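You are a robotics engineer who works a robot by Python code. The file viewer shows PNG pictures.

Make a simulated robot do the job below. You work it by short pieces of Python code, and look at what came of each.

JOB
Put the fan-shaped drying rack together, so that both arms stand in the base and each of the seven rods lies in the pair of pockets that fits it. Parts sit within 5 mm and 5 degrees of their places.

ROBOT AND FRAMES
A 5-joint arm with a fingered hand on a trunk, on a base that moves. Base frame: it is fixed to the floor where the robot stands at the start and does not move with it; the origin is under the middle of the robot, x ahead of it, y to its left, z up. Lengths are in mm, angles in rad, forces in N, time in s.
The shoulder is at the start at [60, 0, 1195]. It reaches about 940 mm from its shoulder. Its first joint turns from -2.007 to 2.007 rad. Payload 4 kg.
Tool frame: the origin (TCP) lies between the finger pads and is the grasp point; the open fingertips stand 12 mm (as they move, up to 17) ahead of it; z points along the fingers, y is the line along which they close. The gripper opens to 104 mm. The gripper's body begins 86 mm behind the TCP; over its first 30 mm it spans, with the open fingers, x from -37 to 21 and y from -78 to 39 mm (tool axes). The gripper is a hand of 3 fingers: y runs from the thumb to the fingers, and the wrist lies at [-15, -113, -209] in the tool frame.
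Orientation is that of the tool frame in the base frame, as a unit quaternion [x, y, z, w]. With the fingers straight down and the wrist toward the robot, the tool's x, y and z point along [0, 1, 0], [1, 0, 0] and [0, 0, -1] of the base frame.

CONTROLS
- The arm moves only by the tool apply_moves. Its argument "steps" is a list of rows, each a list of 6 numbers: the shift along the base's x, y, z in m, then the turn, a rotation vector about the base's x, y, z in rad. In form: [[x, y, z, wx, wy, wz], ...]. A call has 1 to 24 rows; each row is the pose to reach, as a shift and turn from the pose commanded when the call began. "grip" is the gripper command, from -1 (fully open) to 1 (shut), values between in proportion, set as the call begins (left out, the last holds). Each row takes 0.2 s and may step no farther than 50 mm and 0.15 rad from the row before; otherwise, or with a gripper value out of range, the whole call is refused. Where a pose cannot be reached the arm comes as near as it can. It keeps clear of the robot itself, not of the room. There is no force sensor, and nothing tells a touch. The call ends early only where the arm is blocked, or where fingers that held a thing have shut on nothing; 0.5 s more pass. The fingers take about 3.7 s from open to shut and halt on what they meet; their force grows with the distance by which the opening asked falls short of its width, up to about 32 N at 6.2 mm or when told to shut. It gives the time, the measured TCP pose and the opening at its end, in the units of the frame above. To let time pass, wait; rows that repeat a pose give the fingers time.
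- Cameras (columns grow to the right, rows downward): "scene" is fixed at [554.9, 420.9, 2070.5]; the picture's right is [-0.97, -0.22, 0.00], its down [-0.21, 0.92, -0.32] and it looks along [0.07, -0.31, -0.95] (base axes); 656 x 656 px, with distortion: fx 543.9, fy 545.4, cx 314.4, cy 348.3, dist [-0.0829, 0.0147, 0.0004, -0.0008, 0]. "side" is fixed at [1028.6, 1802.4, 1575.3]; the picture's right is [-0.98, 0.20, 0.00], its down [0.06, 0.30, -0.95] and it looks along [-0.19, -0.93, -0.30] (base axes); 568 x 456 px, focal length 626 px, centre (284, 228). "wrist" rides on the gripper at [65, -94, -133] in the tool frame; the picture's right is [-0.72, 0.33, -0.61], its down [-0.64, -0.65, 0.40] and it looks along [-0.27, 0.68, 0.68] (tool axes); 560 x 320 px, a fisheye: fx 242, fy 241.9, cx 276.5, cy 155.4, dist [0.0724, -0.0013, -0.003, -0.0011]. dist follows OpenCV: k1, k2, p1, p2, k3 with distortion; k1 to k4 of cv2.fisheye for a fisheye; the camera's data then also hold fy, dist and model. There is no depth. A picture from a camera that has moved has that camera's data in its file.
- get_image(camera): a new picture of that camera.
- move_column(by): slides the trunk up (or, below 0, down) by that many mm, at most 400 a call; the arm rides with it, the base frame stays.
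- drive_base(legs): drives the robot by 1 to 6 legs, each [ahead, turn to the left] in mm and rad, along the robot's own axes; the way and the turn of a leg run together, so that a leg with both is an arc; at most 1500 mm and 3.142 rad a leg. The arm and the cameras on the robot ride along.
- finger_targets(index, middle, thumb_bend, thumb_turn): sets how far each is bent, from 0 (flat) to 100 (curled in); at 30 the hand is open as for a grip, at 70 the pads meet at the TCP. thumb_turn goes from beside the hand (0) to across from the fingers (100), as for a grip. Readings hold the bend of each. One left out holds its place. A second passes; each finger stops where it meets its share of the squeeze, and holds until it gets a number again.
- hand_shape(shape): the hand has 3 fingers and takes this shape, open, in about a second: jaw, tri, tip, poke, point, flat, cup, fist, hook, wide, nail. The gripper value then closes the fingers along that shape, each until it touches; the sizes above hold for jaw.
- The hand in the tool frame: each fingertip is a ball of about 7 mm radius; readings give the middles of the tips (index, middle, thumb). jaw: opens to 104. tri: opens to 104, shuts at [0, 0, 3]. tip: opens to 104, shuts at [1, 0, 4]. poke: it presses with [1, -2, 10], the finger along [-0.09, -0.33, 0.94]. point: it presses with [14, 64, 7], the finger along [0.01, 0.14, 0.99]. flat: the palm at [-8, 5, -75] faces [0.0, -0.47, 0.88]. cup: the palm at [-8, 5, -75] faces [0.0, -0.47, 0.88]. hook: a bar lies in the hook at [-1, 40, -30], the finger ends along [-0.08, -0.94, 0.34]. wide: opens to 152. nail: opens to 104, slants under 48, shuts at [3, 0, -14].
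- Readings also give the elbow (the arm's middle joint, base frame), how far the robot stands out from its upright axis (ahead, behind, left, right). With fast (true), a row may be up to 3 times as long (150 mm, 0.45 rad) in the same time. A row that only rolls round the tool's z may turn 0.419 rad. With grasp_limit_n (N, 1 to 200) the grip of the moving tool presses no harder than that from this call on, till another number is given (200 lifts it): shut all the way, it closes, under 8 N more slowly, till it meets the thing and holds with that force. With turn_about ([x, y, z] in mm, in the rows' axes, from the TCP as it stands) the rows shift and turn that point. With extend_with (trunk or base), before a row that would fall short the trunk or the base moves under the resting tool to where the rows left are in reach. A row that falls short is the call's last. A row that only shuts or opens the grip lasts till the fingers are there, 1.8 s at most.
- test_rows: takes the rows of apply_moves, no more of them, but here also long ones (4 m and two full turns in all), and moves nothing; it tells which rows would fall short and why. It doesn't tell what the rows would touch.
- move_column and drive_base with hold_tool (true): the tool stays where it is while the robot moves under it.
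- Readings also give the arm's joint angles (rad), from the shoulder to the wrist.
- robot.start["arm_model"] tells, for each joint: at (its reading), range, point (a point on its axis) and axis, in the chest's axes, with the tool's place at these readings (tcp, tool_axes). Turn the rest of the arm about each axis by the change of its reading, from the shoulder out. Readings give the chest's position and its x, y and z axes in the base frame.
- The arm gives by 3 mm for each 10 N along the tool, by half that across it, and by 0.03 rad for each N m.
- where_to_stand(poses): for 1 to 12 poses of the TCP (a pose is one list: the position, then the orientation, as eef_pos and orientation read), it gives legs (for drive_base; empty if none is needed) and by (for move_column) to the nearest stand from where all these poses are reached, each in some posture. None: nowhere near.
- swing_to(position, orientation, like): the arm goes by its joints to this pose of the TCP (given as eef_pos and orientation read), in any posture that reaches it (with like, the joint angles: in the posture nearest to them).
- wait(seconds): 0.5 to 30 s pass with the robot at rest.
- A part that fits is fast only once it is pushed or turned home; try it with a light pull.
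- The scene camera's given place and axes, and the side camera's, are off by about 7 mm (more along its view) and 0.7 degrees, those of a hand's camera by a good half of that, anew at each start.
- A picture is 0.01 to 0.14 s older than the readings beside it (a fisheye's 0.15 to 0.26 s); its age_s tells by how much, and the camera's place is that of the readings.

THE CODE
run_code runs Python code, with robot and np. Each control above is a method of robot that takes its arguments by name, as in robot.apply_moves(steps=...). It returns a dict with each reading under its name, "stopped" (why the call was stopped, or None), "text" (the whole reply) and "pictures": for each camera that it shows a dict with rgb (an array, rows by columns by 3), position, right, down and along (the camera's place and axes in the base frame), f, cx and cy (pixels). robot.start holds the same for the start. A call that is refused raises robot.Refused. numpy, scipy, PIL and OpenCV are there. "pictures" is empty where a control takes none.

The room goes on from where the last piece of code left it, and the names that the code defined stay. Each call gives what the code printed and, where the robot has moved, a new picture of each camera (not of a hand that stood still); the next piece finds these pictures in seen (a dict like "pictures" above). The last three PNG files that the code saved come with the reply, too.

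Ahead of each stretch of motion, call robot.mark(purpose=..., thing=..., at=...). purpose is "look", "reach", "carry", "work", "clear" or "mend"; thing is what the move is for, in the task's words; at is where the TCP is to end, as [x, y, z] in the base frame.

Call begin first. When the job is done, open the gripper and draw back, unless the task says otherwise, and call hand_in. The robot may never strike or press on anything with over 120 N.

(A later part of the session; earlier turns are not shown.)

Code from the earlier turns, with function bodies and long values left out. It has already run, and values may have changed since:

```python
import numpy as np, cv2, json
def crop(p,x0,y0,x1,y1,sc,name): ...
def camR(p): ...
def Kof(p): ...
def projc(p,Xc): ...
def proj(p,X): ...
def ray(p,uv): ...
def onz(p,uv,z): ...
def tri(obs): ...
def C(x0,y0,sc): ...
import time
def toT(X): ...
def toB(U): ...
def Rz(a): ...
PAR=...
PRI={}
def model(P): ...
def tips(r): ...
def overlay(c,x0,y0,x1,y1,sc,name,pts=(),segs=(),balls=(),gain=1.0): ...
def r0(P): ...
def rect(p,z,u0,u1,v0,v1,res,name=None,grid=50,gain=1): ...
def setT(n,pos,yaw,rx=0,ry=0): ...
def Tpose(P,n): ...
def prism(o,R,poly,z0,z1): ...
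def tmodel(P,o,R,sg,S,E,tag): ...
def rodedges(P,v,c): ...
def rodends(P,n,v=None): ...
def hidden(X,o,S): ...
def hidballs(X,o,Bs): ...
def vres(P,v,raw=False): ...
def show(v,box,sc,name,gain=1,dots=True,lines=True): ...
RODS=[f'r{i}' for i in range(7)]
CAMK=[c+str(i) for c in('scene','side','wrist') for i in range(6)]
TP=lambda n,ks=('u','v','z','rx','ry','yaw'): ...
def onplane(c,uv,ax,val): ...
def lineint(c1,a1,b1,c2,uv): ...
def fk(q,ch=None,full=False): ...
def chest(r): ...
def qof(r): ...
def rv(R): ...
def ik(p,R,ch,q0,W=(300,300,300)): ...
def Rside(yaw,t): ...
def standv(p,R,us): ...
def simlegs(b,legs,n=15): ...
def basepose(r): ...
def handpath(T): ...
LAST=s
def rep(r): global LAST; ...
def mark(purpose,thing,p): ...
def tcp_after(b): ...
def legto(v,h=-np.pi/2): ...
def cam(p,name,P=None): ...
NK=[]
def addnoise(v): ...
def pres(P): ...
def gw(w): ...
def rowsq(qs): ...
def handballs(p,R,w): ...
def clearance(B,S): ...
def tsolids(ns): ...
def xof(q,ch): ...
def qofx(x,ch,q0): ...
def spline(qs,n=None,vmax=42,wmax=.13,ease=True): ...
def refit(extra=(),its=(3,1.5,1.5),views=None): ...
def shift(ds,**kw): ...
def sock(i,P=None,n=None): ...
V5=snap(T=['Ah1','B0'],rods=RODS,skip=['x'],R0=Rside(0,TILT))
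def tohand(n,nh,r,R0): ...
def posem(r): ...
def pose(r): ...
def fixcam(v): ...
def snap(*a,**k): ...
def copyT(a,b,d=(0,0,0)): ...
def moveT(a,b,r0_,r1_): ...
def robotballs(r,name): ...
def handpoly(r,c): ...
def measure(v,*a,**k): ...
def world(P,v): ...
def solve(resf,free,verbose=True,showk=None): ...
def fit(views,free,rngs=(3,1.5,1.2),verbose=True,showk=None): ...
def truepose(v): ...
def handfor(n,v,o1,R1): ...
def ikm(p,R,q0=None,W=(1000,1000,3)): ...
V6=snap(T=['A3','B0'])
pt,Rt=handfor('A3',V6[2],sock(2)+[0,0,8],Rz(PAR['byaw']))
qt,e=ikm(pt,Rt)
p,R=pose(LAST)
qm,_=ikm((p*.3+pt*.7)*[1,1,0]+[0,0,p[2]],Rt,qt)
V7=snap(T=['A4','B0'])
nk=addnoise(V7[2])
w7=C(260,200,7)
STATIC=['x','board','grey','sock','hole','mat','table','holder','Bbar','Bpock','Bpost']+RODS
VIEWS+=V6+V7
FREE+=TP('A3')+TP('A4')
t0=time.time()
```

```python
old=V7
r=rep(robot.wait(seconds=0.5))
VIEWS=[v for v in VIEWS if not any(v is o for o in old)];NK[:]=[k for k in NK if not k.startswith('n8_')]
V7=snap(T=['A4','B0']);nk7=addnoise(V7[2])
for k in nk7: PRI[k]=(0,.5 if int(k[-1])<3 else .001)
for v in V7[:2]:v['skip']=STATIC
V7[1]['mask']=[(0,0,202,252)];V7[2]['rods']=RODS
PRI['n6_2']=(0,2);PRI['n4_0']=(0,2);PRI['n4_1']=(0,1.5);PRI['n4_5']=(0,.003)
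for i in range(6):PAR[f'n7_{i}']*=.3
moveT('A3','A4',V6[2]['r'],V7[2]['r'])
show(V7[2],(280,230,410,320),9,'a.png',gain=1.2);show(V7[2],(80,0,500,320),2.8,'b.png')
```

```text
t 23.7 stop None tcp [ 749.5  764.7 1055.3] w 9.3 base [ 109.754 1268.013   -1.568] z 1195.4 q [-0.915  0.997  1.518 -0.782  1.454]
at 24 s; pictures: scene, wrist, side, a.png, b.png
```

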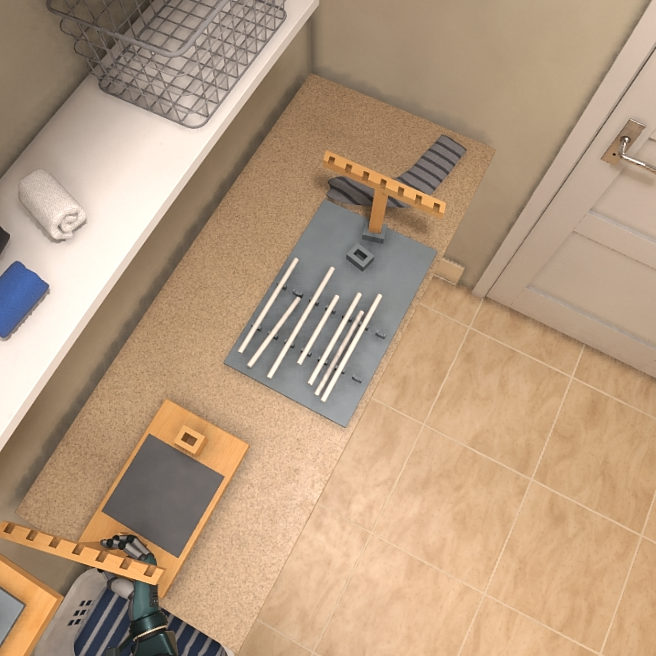

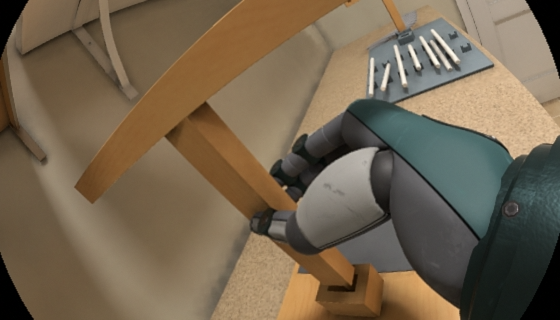

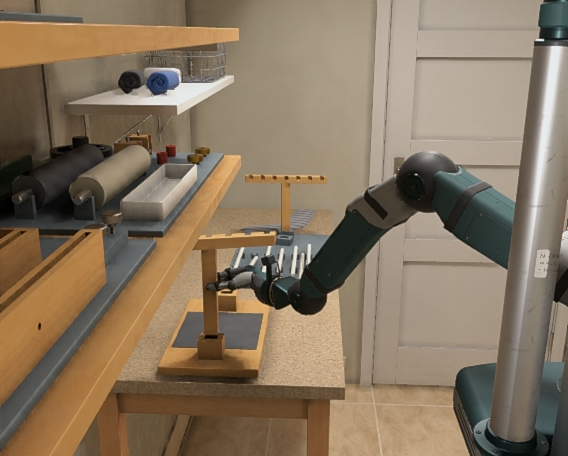

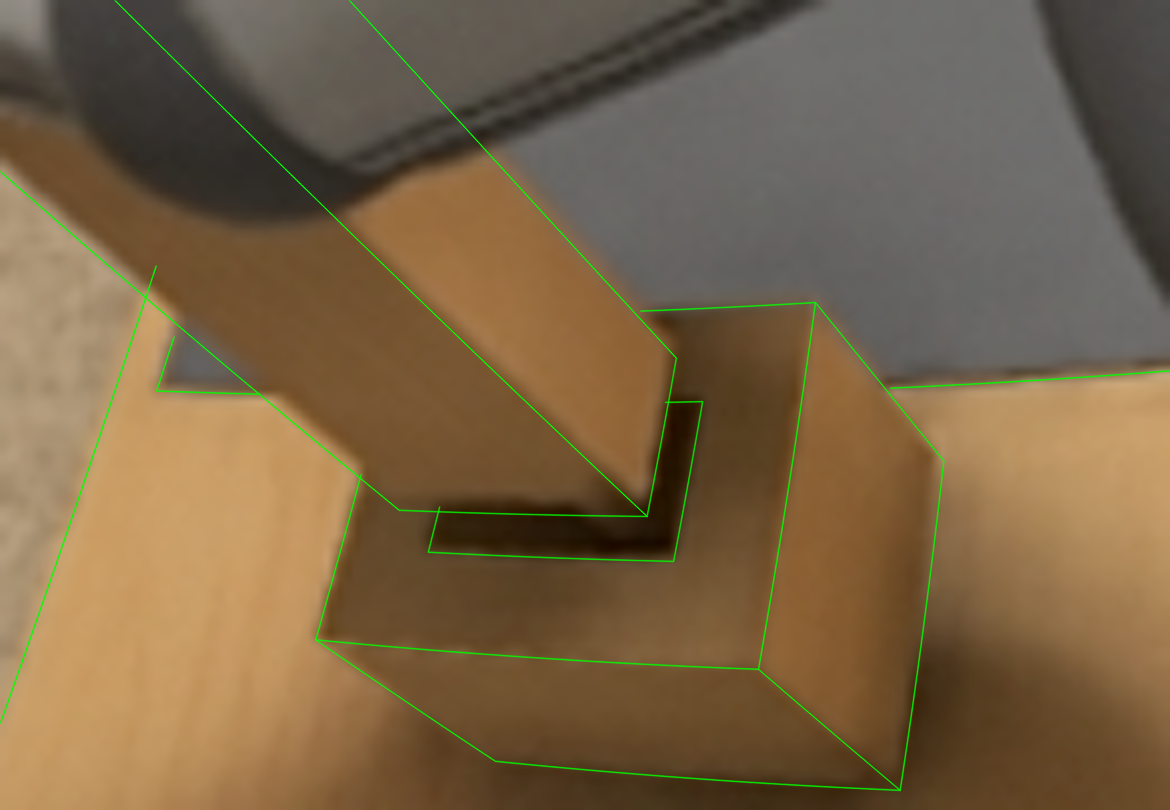

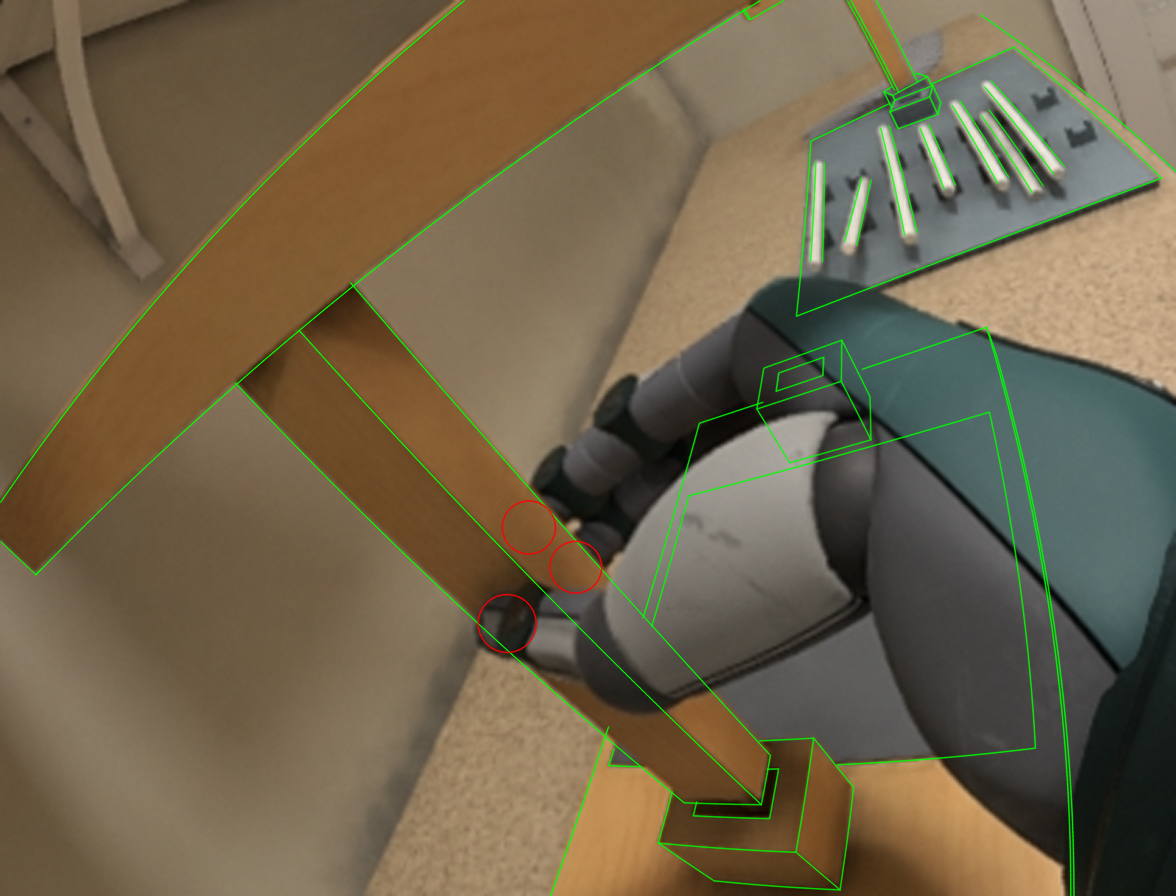

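```python
for v in V5[:2]:v['skip']=STATIC
fit(V7,TP('A4')+nk7,(3,2,1.2),verbose=False);print(Tpose(PAR,'A4')[0]-sock(2))
VIEWS+=V7
fit(VIEWS,FREE+NK,(1.5,1.2),showk=TP('A4')+NK[-24:]+CAMK+'bu bv byaw sz sv bz sW sL hW hL H pW pL mz A0z'.split());print(Tpose(PAR,'A4')[0]-sock(2))
show(V7[2],(280,230,410,320),9,'a.png',gain=1.2)
```

```text
[-1.615 -1.634 11.632]
rms 0.42 6913 scene0=2.45(0.8) scene1=-7.54(0.9) scene2=4.67(0.7) scene3=0.0032(0.0006) scene4=0.0112(0.0006) scene5=0.0028(0.0005) side0=1.80(1) side1=-1.71(0.8) side2=4.10(1) side3=-0.0026(0.0004) side4=-0.0010(0.0005) side5=0.0028(0.0007) wrist0=0.94(0.3) wrist1=-0.38(0.4) wrist2=3.92(0.7) wrist3=-0.0017(0.0006) wrist4=0.0091(0.0006) wrist5=0.0000(0.0006) bu=755.65(0.5) bv=641.49(0.5) byaw=0.0018(0.0007) bz=883.09(0.6) sv=125.05(0.1) sW=26.83(0.07) sL=20.85(0.07) sz=929.38(0.5) hW=15.22(0.1) hL=9.25(0.09) mz=868.15(0.6) pW=14.95(0.05) pL=9.11(0.05) H=222.24(0.3) A0z=870.17(0.7) A4u=753.90(0.6) A4v=764.77(0.6) A4z=940.54(0.6) A4rx=-0.0007(0.001) A4ry=-0.0032(0.0009) A4yaw=0.0015(0.001) n5_0=0.0783(0.3) n5_1=0.1058(0.3) n5_2=-0.36(0.3) n5_3=-0.0001(0.0009) n5_4=0.0004(0.0008) n5_5=0.0002(0.0009) n6_0=0.56(0.3) n6_1=-1.02(0.3) n6_2=-0.2817(0.3) n6_3=0.0036(0.0007) n6_4=-0.0012(0.0006) n6_5=0.0007(0.0008) n7_0=-0.0611(0.3) n7_1=0.2981(0.3) n7_2=-0.55(0.3) n7_3=-0.0006(0.0005) n7_4=-0.0001(0.0006) n7_5=-0.0002(0.0006) n9_0=-0.1265(0.3) n9_1=-1.19(0.3) n9_2=0.89(0.3) n9_3=-0.0005(0.0006) n9_4=0.0004(0.0007) n9_5=-0.0013(0.0006)
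[1600, 625, 355, 88, 1102, 377, 303, 197, 61, 445, 124, 125, 518, 125, 95, 624] [0.23, 0.25, 0.21, 0.3, 0.23, 0.25, 0.26, 0.2, 0.31, 0.35, 0.19, 0.23, 0.28, 0.18, 0.18, 0.26]
[-1.518 -1.769 11.165]
at 24 s; pictures: a.png
```

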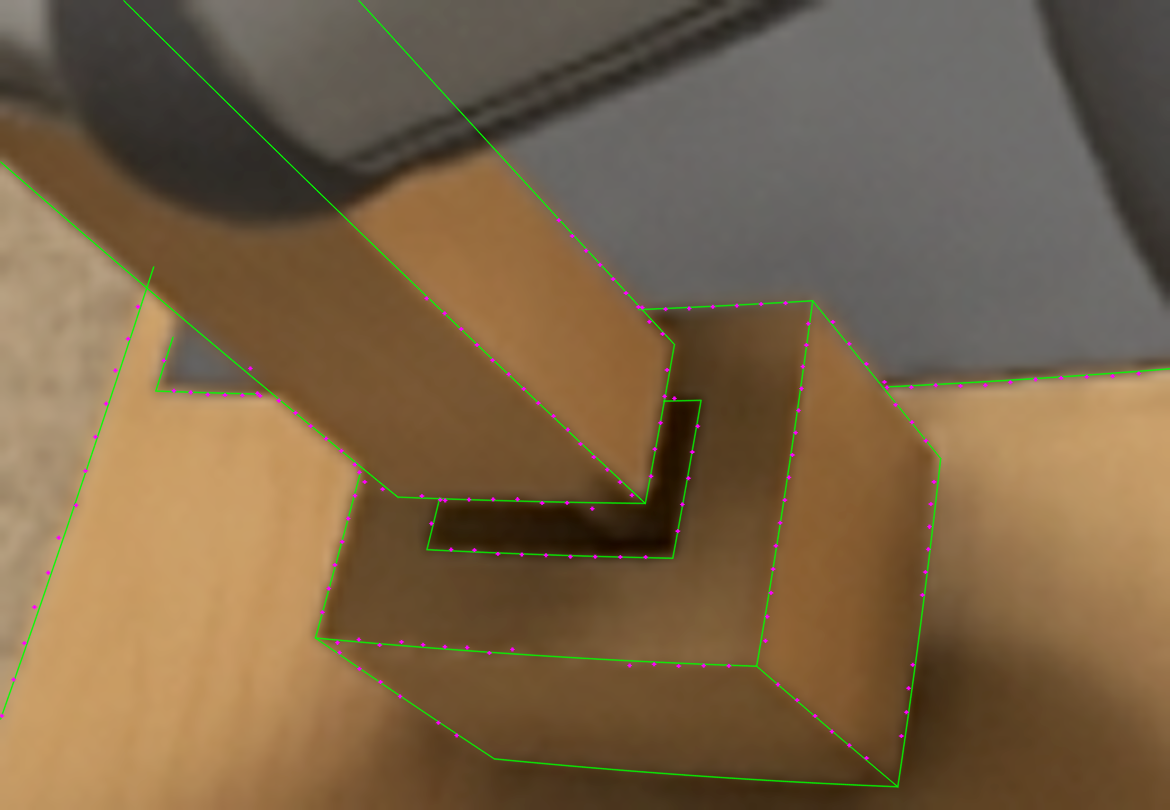

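```python
NT=[4]
def track(prev,prevV,others,i,mask=None,img=True,base=None):
    NT[0]+=1;n=prev[0]+str(NT[0]);V=snap(T=[n]+others);nk=addnoise(V[2]);del NK[-6:]
    for k in nk: PRI[k]=(0,1 if int(k[-1])<3 else .002)
    for v in V[:2]:v['skip']=[t for t in STATIC if t[0]!='B']
    if base:
        for v in V:v['base']=base
    V[1]['mask']=mask or [(0,0,202,252)];V[2]['rods']=RODS
    moveT(prev,n,prevV[2]['r'],V[2]['r'])
    fit([V[2]],TP(n),(4,2),verbose=False);fit(V,TP(n)+nk,(2.5,1.5,1.2));print('foot-socket',Tpose(PAR,n)[0]-sock(i,n=base))
    if img:show(V[2],(260,210,410,320),7,'a.png',gain=1.2)
    return n,V
r=shift([[1.5,1.8,-4],[1.5,1.8,-7.5],[1.5,1.8,-7.5]])
nA,V8=track('A4',V7,['B0'],2)
```

```text
t 24.7 stop None tcp [ 750.5  766.6 1048.4] w 9.3 base [ 109.754 1268.013   -1.568] z 1195.4 q [-0.918  1.012  1.513 -0.792  1.454]
rms 0.43 1055 A5u=754.70(0.2) A5v=766.73(0.2) A5z=932.46(0.1) A5rx=-0.0017(0.001) A5ry=-0.0029(0.0009) A5yaw=0.0044(0.0007) n10_0=-0.55(0.1) n10_1=-0.89(0.08) n10_2=-0.1581(0.1) n10_3=-0.0002(0.0003) n10_4=0.0006(0.0006) n10_5=-0.0014(0.0002)
[291, 157, 601] [0.17, 0.28, 0.29]
foot-socket [-0.724  0.197  3.086]
at 25 s; pictures: scene, wrist, side, a.png
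```

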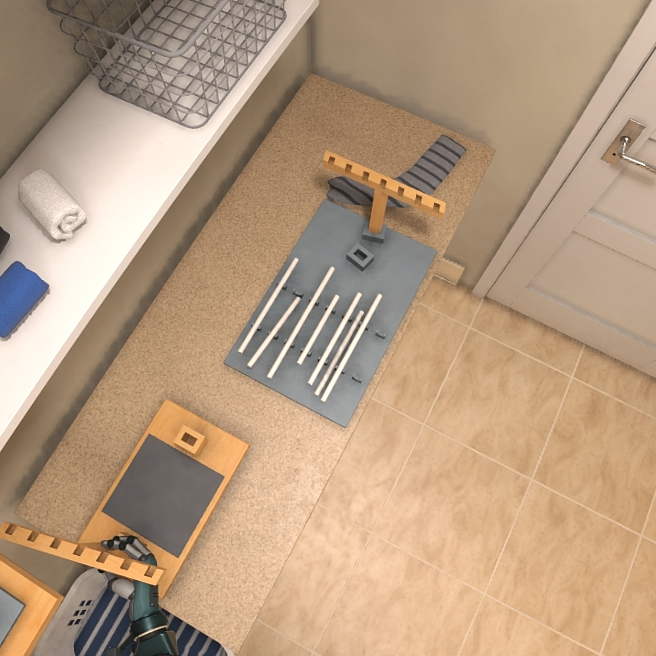

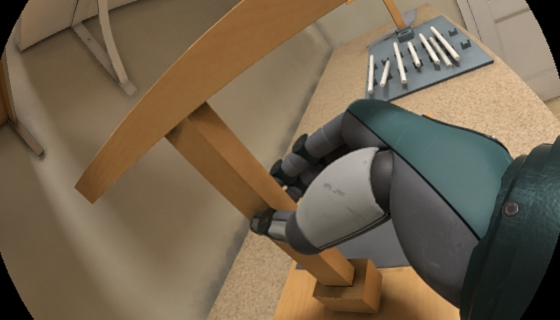

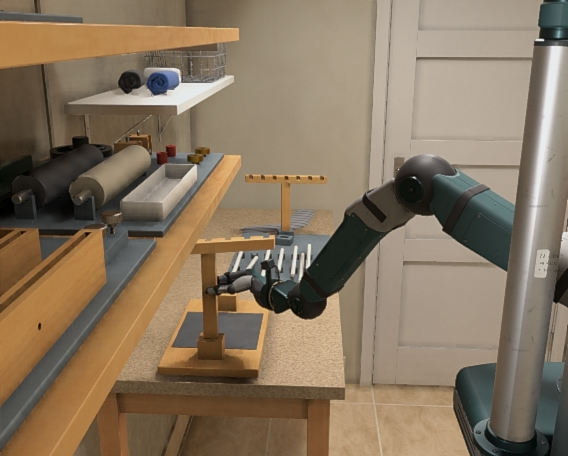

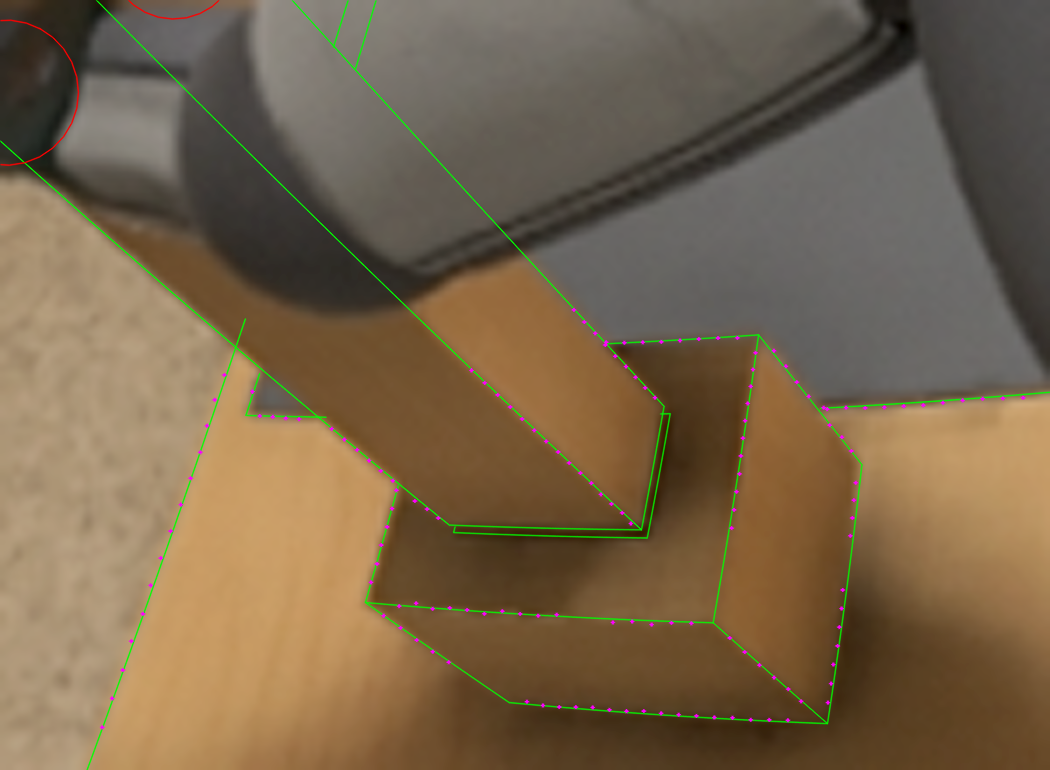

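```python
r=shift([[.6,-.15,-1.5],[.6,-.15,-4],[.6,-.15,-7],[.6,-.15,-9],[.6,-.15,-9]])
nA,V9=track(nA,V8,['B0'],2)
crop(V9[2]['p'],260,210,410,320,7,'b.png')
```

```text
t 25.8 stop None tcp [ 749.5  765.9 1038.6] w 9.3 base [ 109.631 1268.084   -1.568] z 1195.4 q [-0.916  1.035  1.503 -0.805  1.454]
rms 0.48 1062 A6u=754.78(0.2) A6v=766.56(0.2) A6z=923.01(0.1) A6rx=-0.0032(0.001) A6ry=-0.0075(0.0009) A6yaw=0.0007(0.0007) n11_0=0.73(0.1) n11_1=-0.62(0.08) n11_2=0.1309(0.1) n11_3=-0.0004(0.0003) n11_4=-0.0002(0.0006) n11_5=-0.0004(0.0002)
[291, 160, 605] [0.21, 0.33, 0.3]
foot-socket [-0.641  0.02  -6.371]
at 26 s; pictures: scene, wrist, side, a.png, b.png
```

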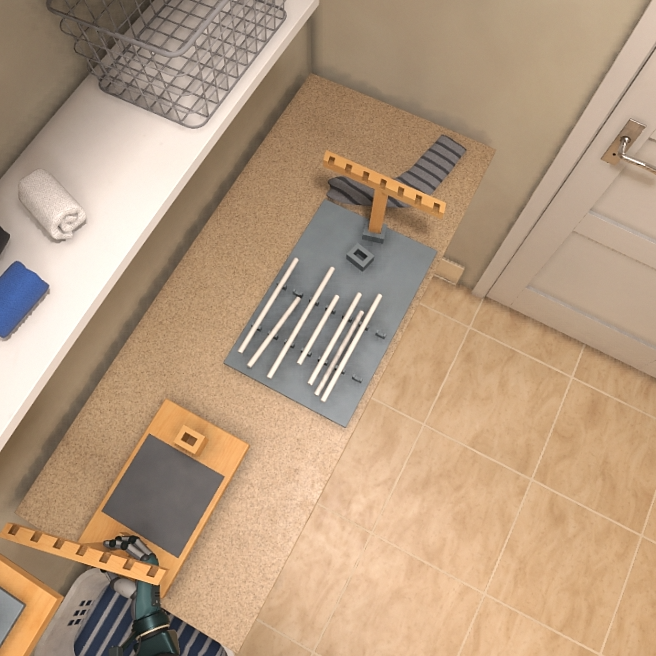

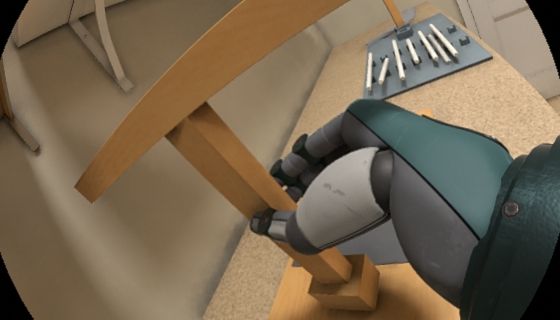

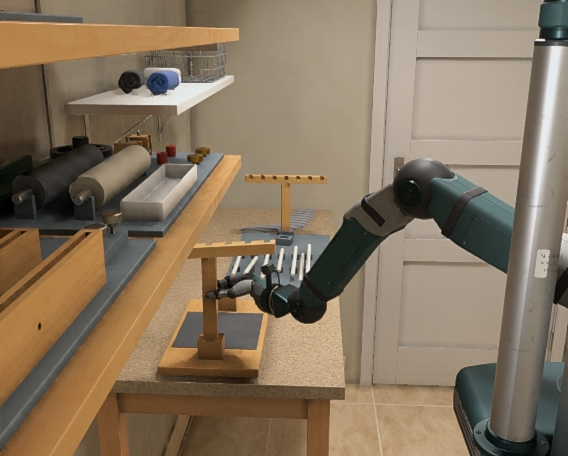

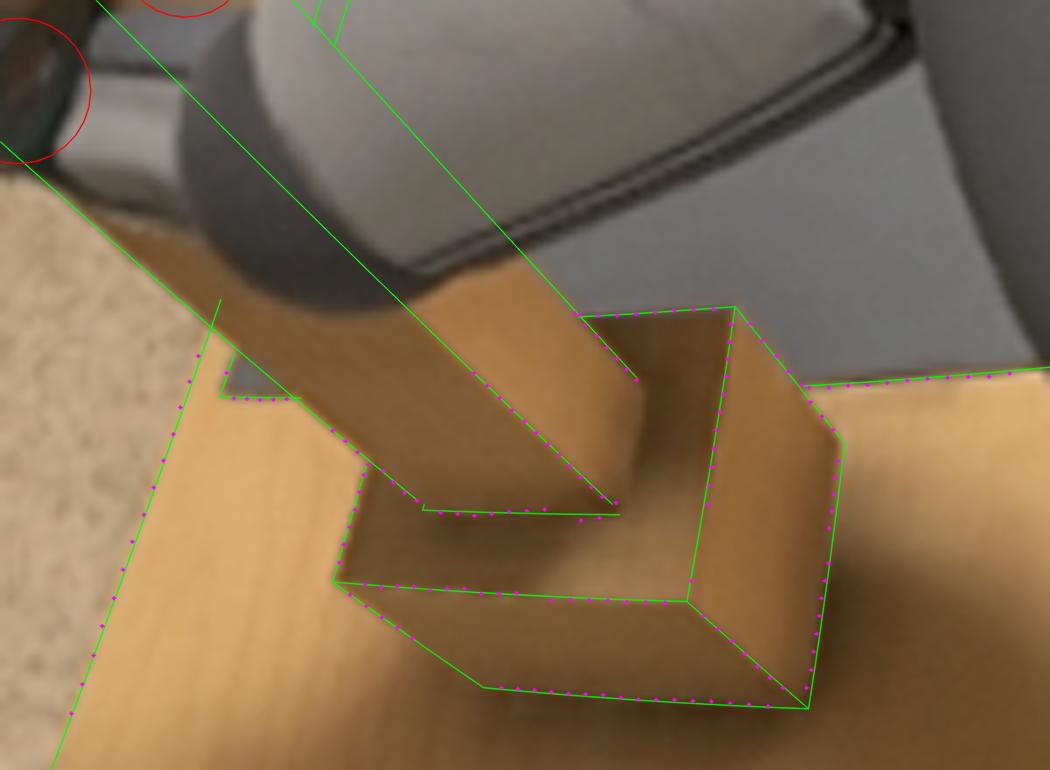

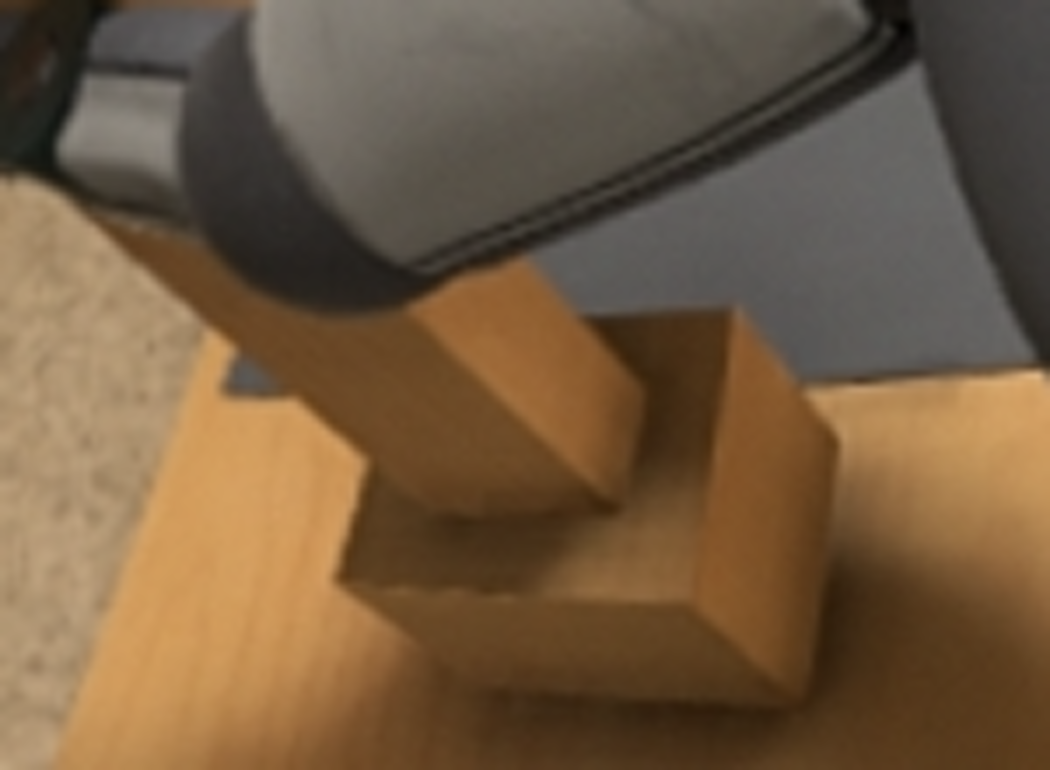

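```python
mark('work','first arm',pose(LAST)[0]-[0,0,40])
r=shift([[.7*min(1,z/15),.3*min(1,z/15),-z] for z in(5,12,20,28,34,38,41,42,42)])
nA,V10=track(nA,V9,['B0'],2)
print(r['text'])
```

```text
t 27.8 stop None tcp [750.5 765.1 997.5] w 9.3 base [ 109.606 1268.18    -1.568] z 1195.4 q [-0.916  1.136  1.443 -0.848  1.454]
rms 0.47 1004 A7u=755.46(0.2) A7v=766.23(0.3) A7z=886.50(0.1) A7rx=-0.0020(0.002) A7ry=-0.0004(0.001) A7yaw=0.0171(0.0007) n12_0=-0.33(0.1) n12_1=0.2018(0.08) n12_2=0.53(0.1) n12_3=0.0004(0.0003) n12_4=0.0005(0.0007) n12_5=0.0005(0.0002)
[297, 164, 537] [0.19, 0.31, 0.32]
foot-socket [  0.039  -0.309 -42.878]
time: 27.8
eef_pos: [922.8, 545.6, 996.4]
orientation: [0.767, -0.1, 0.628, 0.08]
width: 9.3
shape: jaw
bend: [67.0, 66.0, 65.0, 100.0]
fingertips: [[6.2, 11.2, 3.2], [-11.6, 11.7, 3.2], [0.0, -14.5, 2.8]]
joint angles: [-0.916, 1.136, 0.0, 1.443, 0.0, -0.848, 1.454]
elbow: [615.5, 882.9, 1301.1]
joints allow a turn about the tool's z of: [0.349, 0.0]
trunk travel left (down, up): [-708.0, 282.0]
robot x, y, heading: [433.3, 1198.0, -1.832]
stands out: [556.0, 286.0, 656.0, 326.0]
chest position: [434.1, 1196.6, 1195.4]
chest axes: [[-0.2563, -0.9666, 0.0], [0.9666, -0.2563, -0.0003], [0.0002, -0.0001, 1.0]]
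at 28 s; pictures: scene, wrist, side, a.png
```

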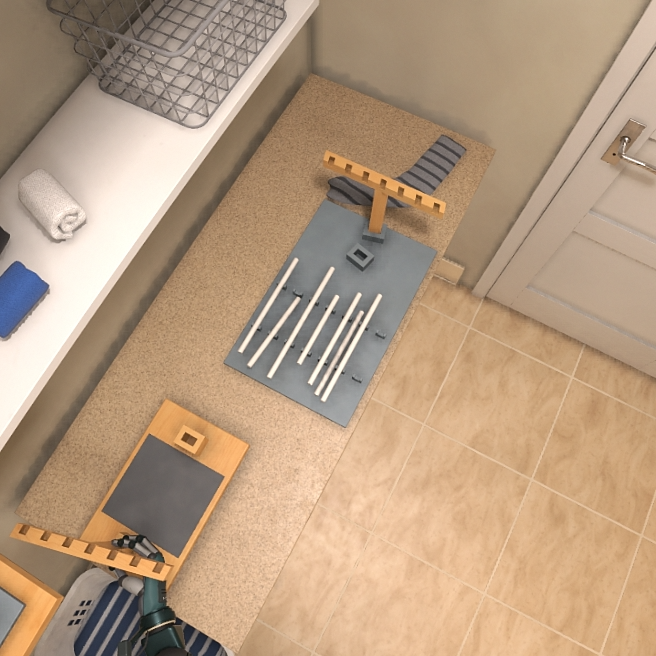

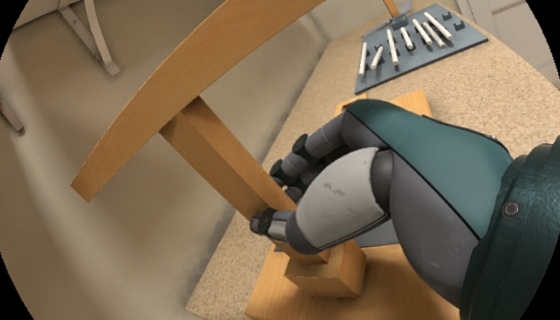

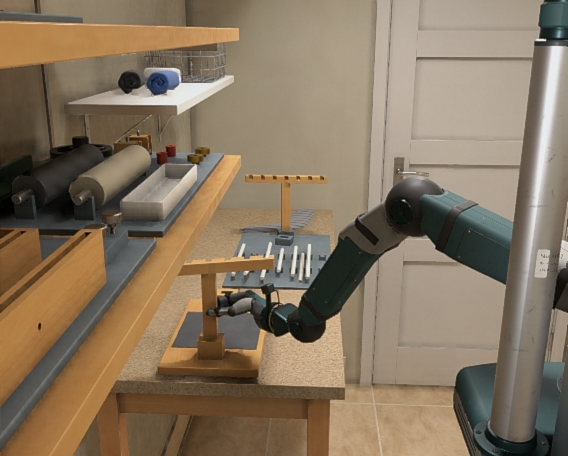

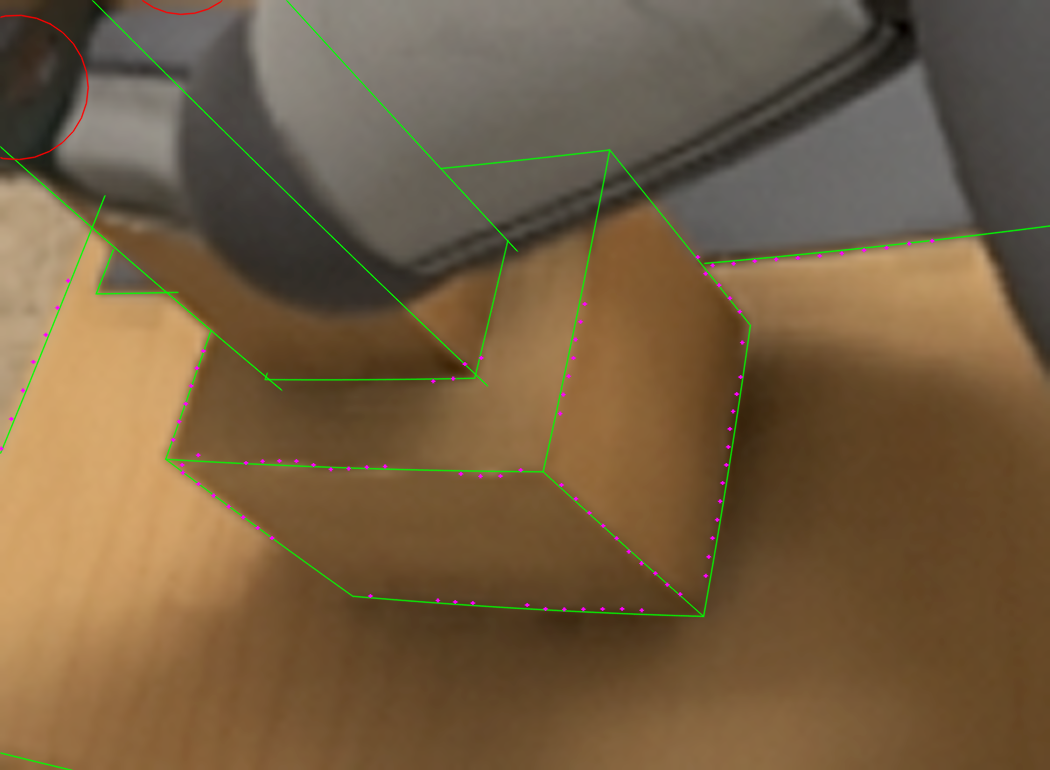

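```python
def inhand(n,v):
    o,R=Tpose(PAR,n);p,Rt=truepose(v);return R.T@(p-o)
print(inhand('A6',V9[2]),inhand('A7',V10[2]))
r=shift([[0,0,z] for z in(1.5,3,4,4)])
nA,V11=track(nA,V10,['B0'],2);print(inhand(nA,V11[2]))
show(V11[1],(150,240,300,390),6,'b.png',dots=False)
```

```text
[ -3.711  -1.661 115.749] [ -5.276  -1.029 111.518]
t 29.5 stop None tcp [ 749.9  765.4 1000.8] w 9.2 base [ 109.754 1268.013   -1.568] z 1195.4 q [-0.916  1.126  1.452 -0.846  1.454]
rms 0.49 996 A8u=755.18(0.2) A8v=765.94(0.4) A8z=887.74(0.1) A8rx=-0.0039(0.002) A8ry=-0.0060(0.001) A8yaw=0.0141(0.0008) n13_0=0.2897(0.1) n13_1=-0.48(0.09) n13_2=0.2545(0.1) n13_3=-0.0010(0.0003) n13_4=-0.0000(0.0007) n13_5=-0.0008(0.0002)
[298, 164, 528] [0.2, 0.3, 0.34]
foot-socket [ -0.239  -0.592 -41.635]
[ -4.372  -1.363 113.305]
at 30 s; pictures: scene, wrist, side, a.png, b.png
```

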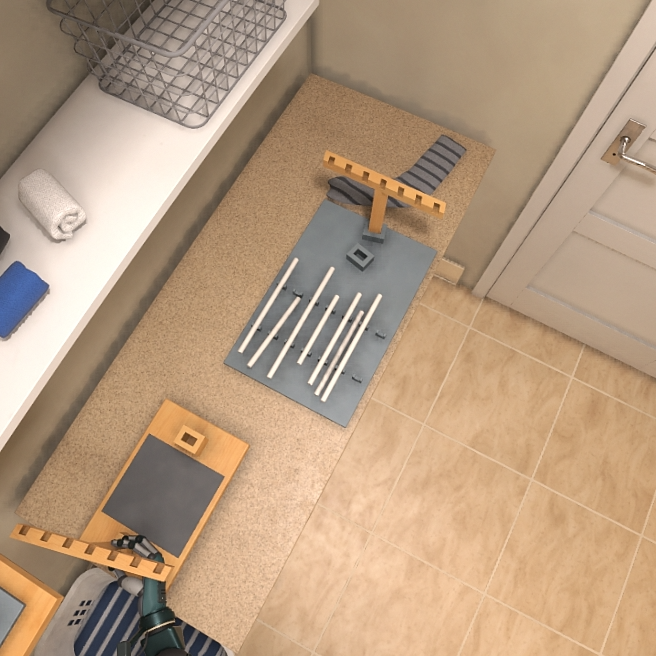

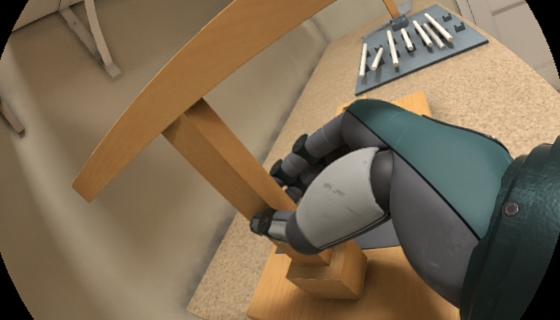

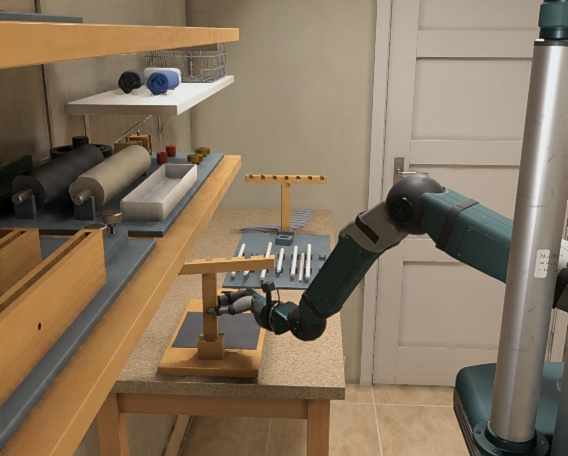

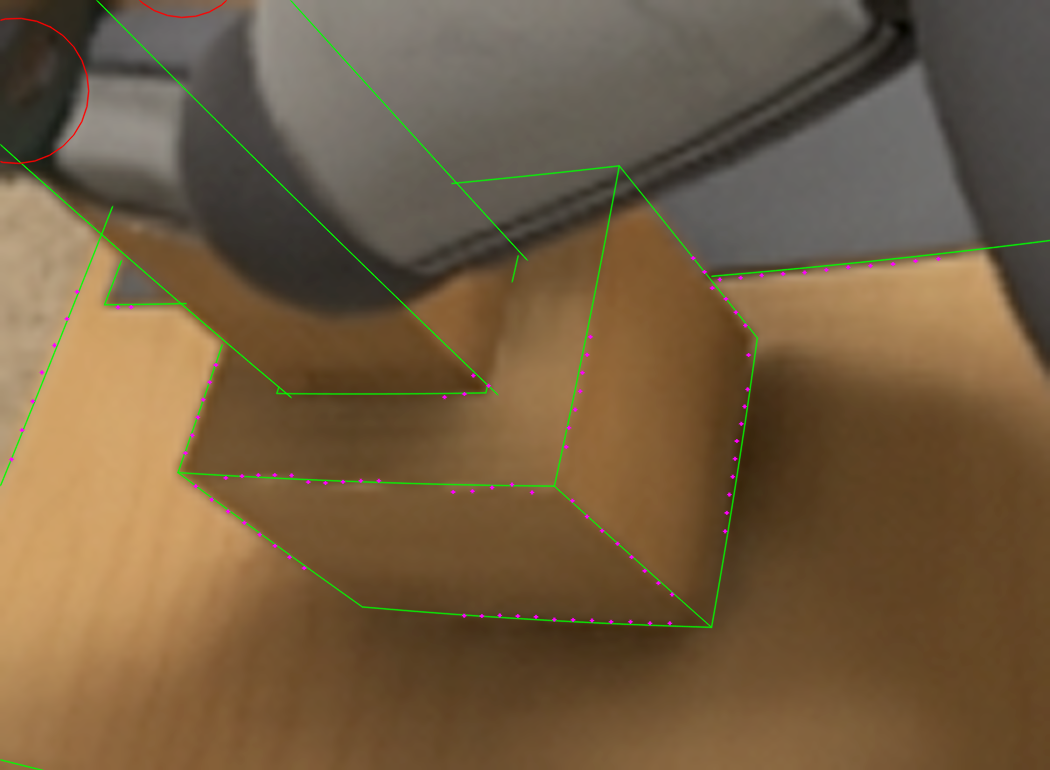

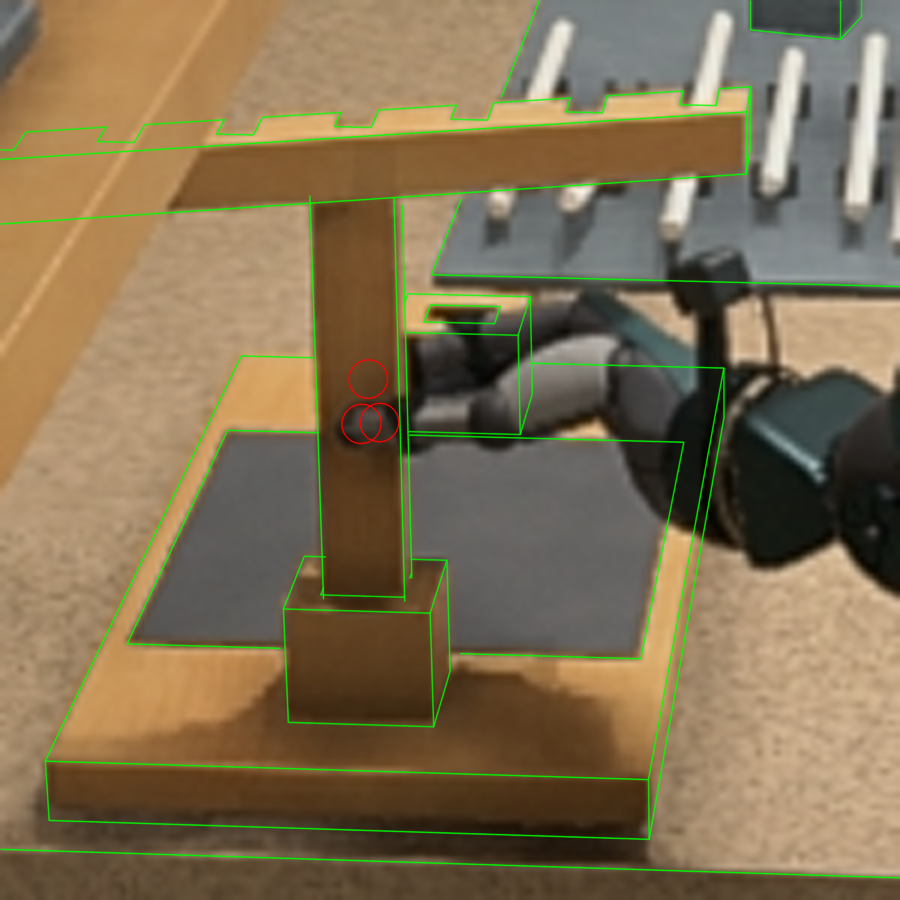

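```python
r=shift([[0,0,-z] for z in(3,6,9,11,12,12)])
print(r['fingertips'],posem(r)[0])
nA,V12=track('A7',V11,['B0'],2,img=False) if False else (None,None)
def track(prev,prevV,others,i,mask=None,img=True,base=None,still=False):
    NT[0]+=1;n=prev[0]+str(NT[0]);V=snap(T=[n]+others);nk=addnoise(V[2]);del NK[-6:]
    for k in nk: PRI[k]=(0,1 if int(k[-1])<3 else .002)
    for v in V[:2]:v['skip']=[t for t in STATIC if t[0]!='B']
    if base:
        for v in V:v['base']=base
    V[1]['mask']=mask or [(0,0,202,252),(0,0,186,275)];V[2]['rods']=RODS
    if still:copyT(prev,n)
    else:moveT(prev,n,prevV[2]['r'],V[2]['r'])
    fit([V[2]],TP(n),(4,2),verbose=False);fit(V,TP(n)+nk,(2.5,1.5,1.2));print('foot-socket',Tpose(PAR,n)[0]-sock(i,n=base),'inhand',inhand(n,V[2]))
    if img:show(V[2],(80,0,480,320),2.5,'a.png',gain=1.2)
    return n,V
nA,V12=track('A7',V11,['B0'],2,still=True)
```

```text
t 30.8 stop None tcp [749.7 764.2 998.2] w 9.4 base [ 107.448 1268.12    -1.568] z 1196.2 q [-0.916  1.147  1.433 -0.86   1.449]
[[6.5, 12.3, 3.3], [-11.6, 11.7, 3.2], [1.6, -14.6, 3.5]] [750.41  764.469 997.4  ]
rms 0.46 969 A9u=755.38(0.2) A9v=766.00(0.3) A9z=886.40(0.1) A9rx=-0.0008(0.002) A9ry=0.0002(0.001) A9yaw=0.0146(0.0008) n14_0=0.64(0.1) n14_1=0.87(0.08) n14_2=0.0249(0.1) n14_3=0.0012(0.0003) n14_4=0.0004(0.0007) n14_5=0.0002(0.0002)
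[297, 157, 509] [0.19, 0.3, 0.3]
foot-socket [ -0.036  -0.534 -42.975] inhand [ -5.057  -0.99  111.866]
at 31 s; pictures: scene, wrist, side, a.png
```

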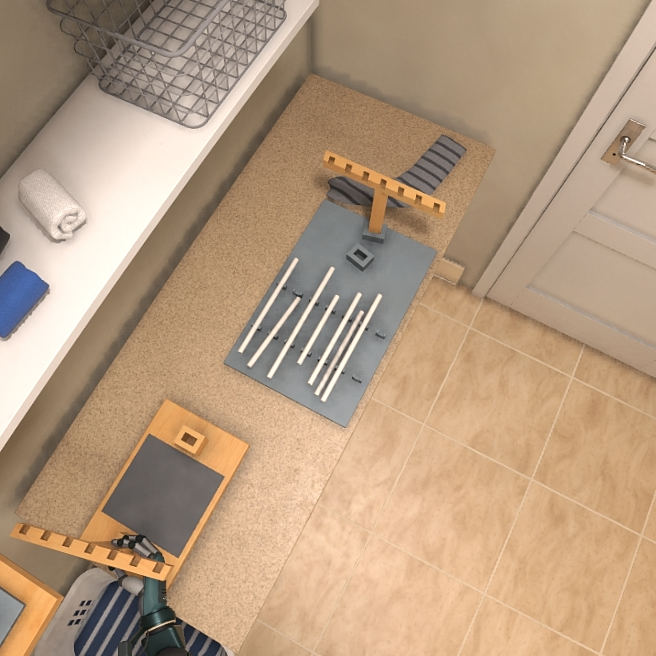

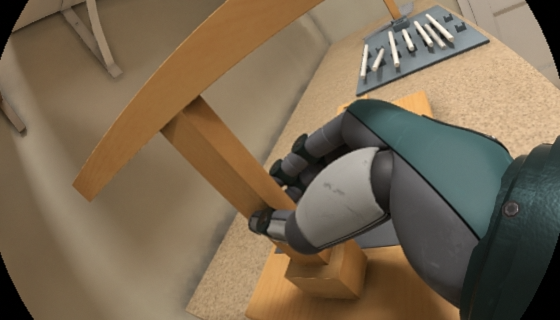

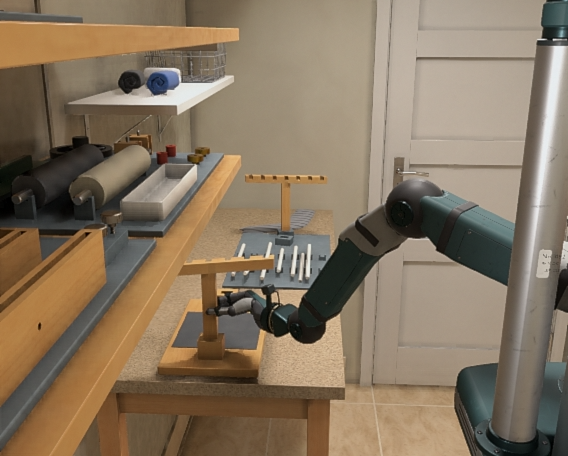

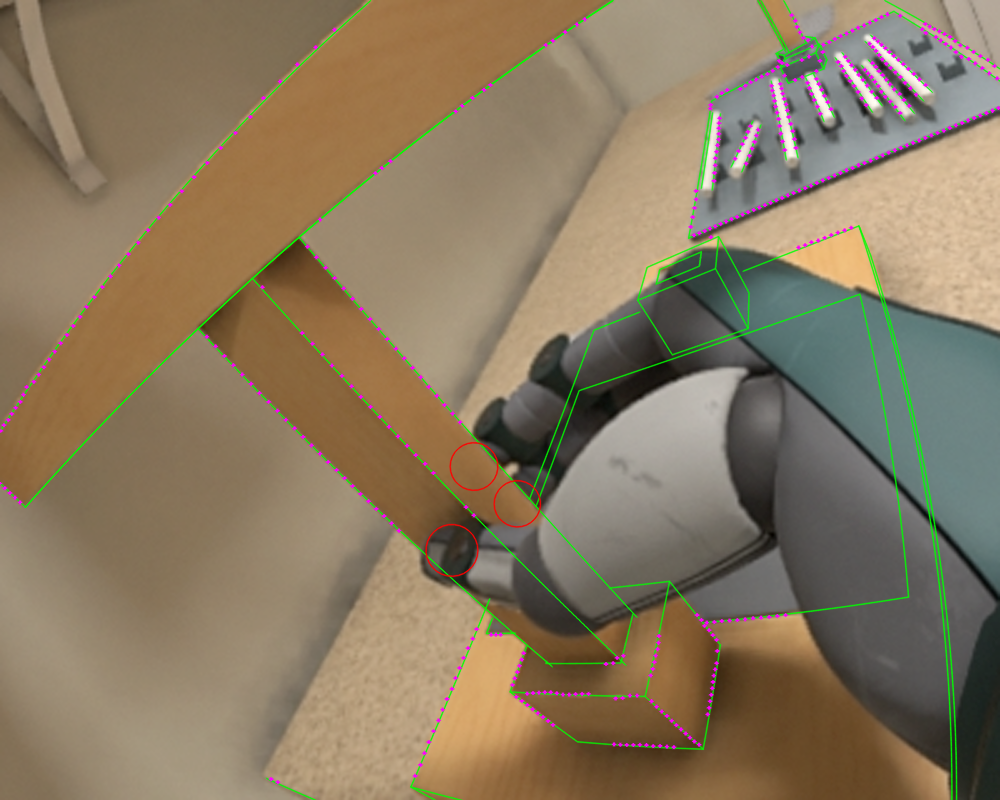

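```python
r=shift([[0,0,z] for z in(4,8)])
z=pose(r)[0][2];print(z)
if z<1000.5:
    r=shift([[0,0,z] for z in(3,5,5)])
print(r['fingertips'],posem(r)[0])
nA,V13=track(nA,V12,['B0'],2,still=True)
show(V13[1],(150,240,300,390),6,'b.png',dots=False)
```

```text
t 31.5 stop None tcp [749.8 764.4 999.3] w 9.2 base [ 108.472 1267.773   -1.568] z 1194.9 q [-0.916  1.134  1.443 -0.85   1.449]
999.2847450852273
t 32.4 stop None tcp [ 750.   764.6 1000.3] w 9.3 base [ 108.988 1267.394   -1.568] z 1195.1 q [-0.916  1.126  1.449 -0.84   1.45 ]
[[6.5, 12.3, 3.3], [-9.9, 11.8, 3.9], [1.0, -14.3, 3.0]] [ 750.828  765.616 1000.6  ]
rms 0.45 1002 A10u=755.23(0.2) A10v=766.12(0.3) A10z=888.04(0.1) A10rx=-0.0023(0.002) A10ry=0.0047(0.001) A10yaw=0.0224(0.0008) n15_0=0.70(0.1) n15_1=0.79(0.08) n15_2=0.60(0.1) n15_3=-0.0006(0.0003) n15_4=0.0002(0.0007) n15_5=0.0007(0.0002)
[299, 156, 541] [0.19, 0.27, 0.32]
foot-socket [ -0.193  -0.419 -41.34 ] inhand [ -5.06   -0.883 112.811]
at 32 s; pictures: scene, wrist, side, a.png, b.png
```

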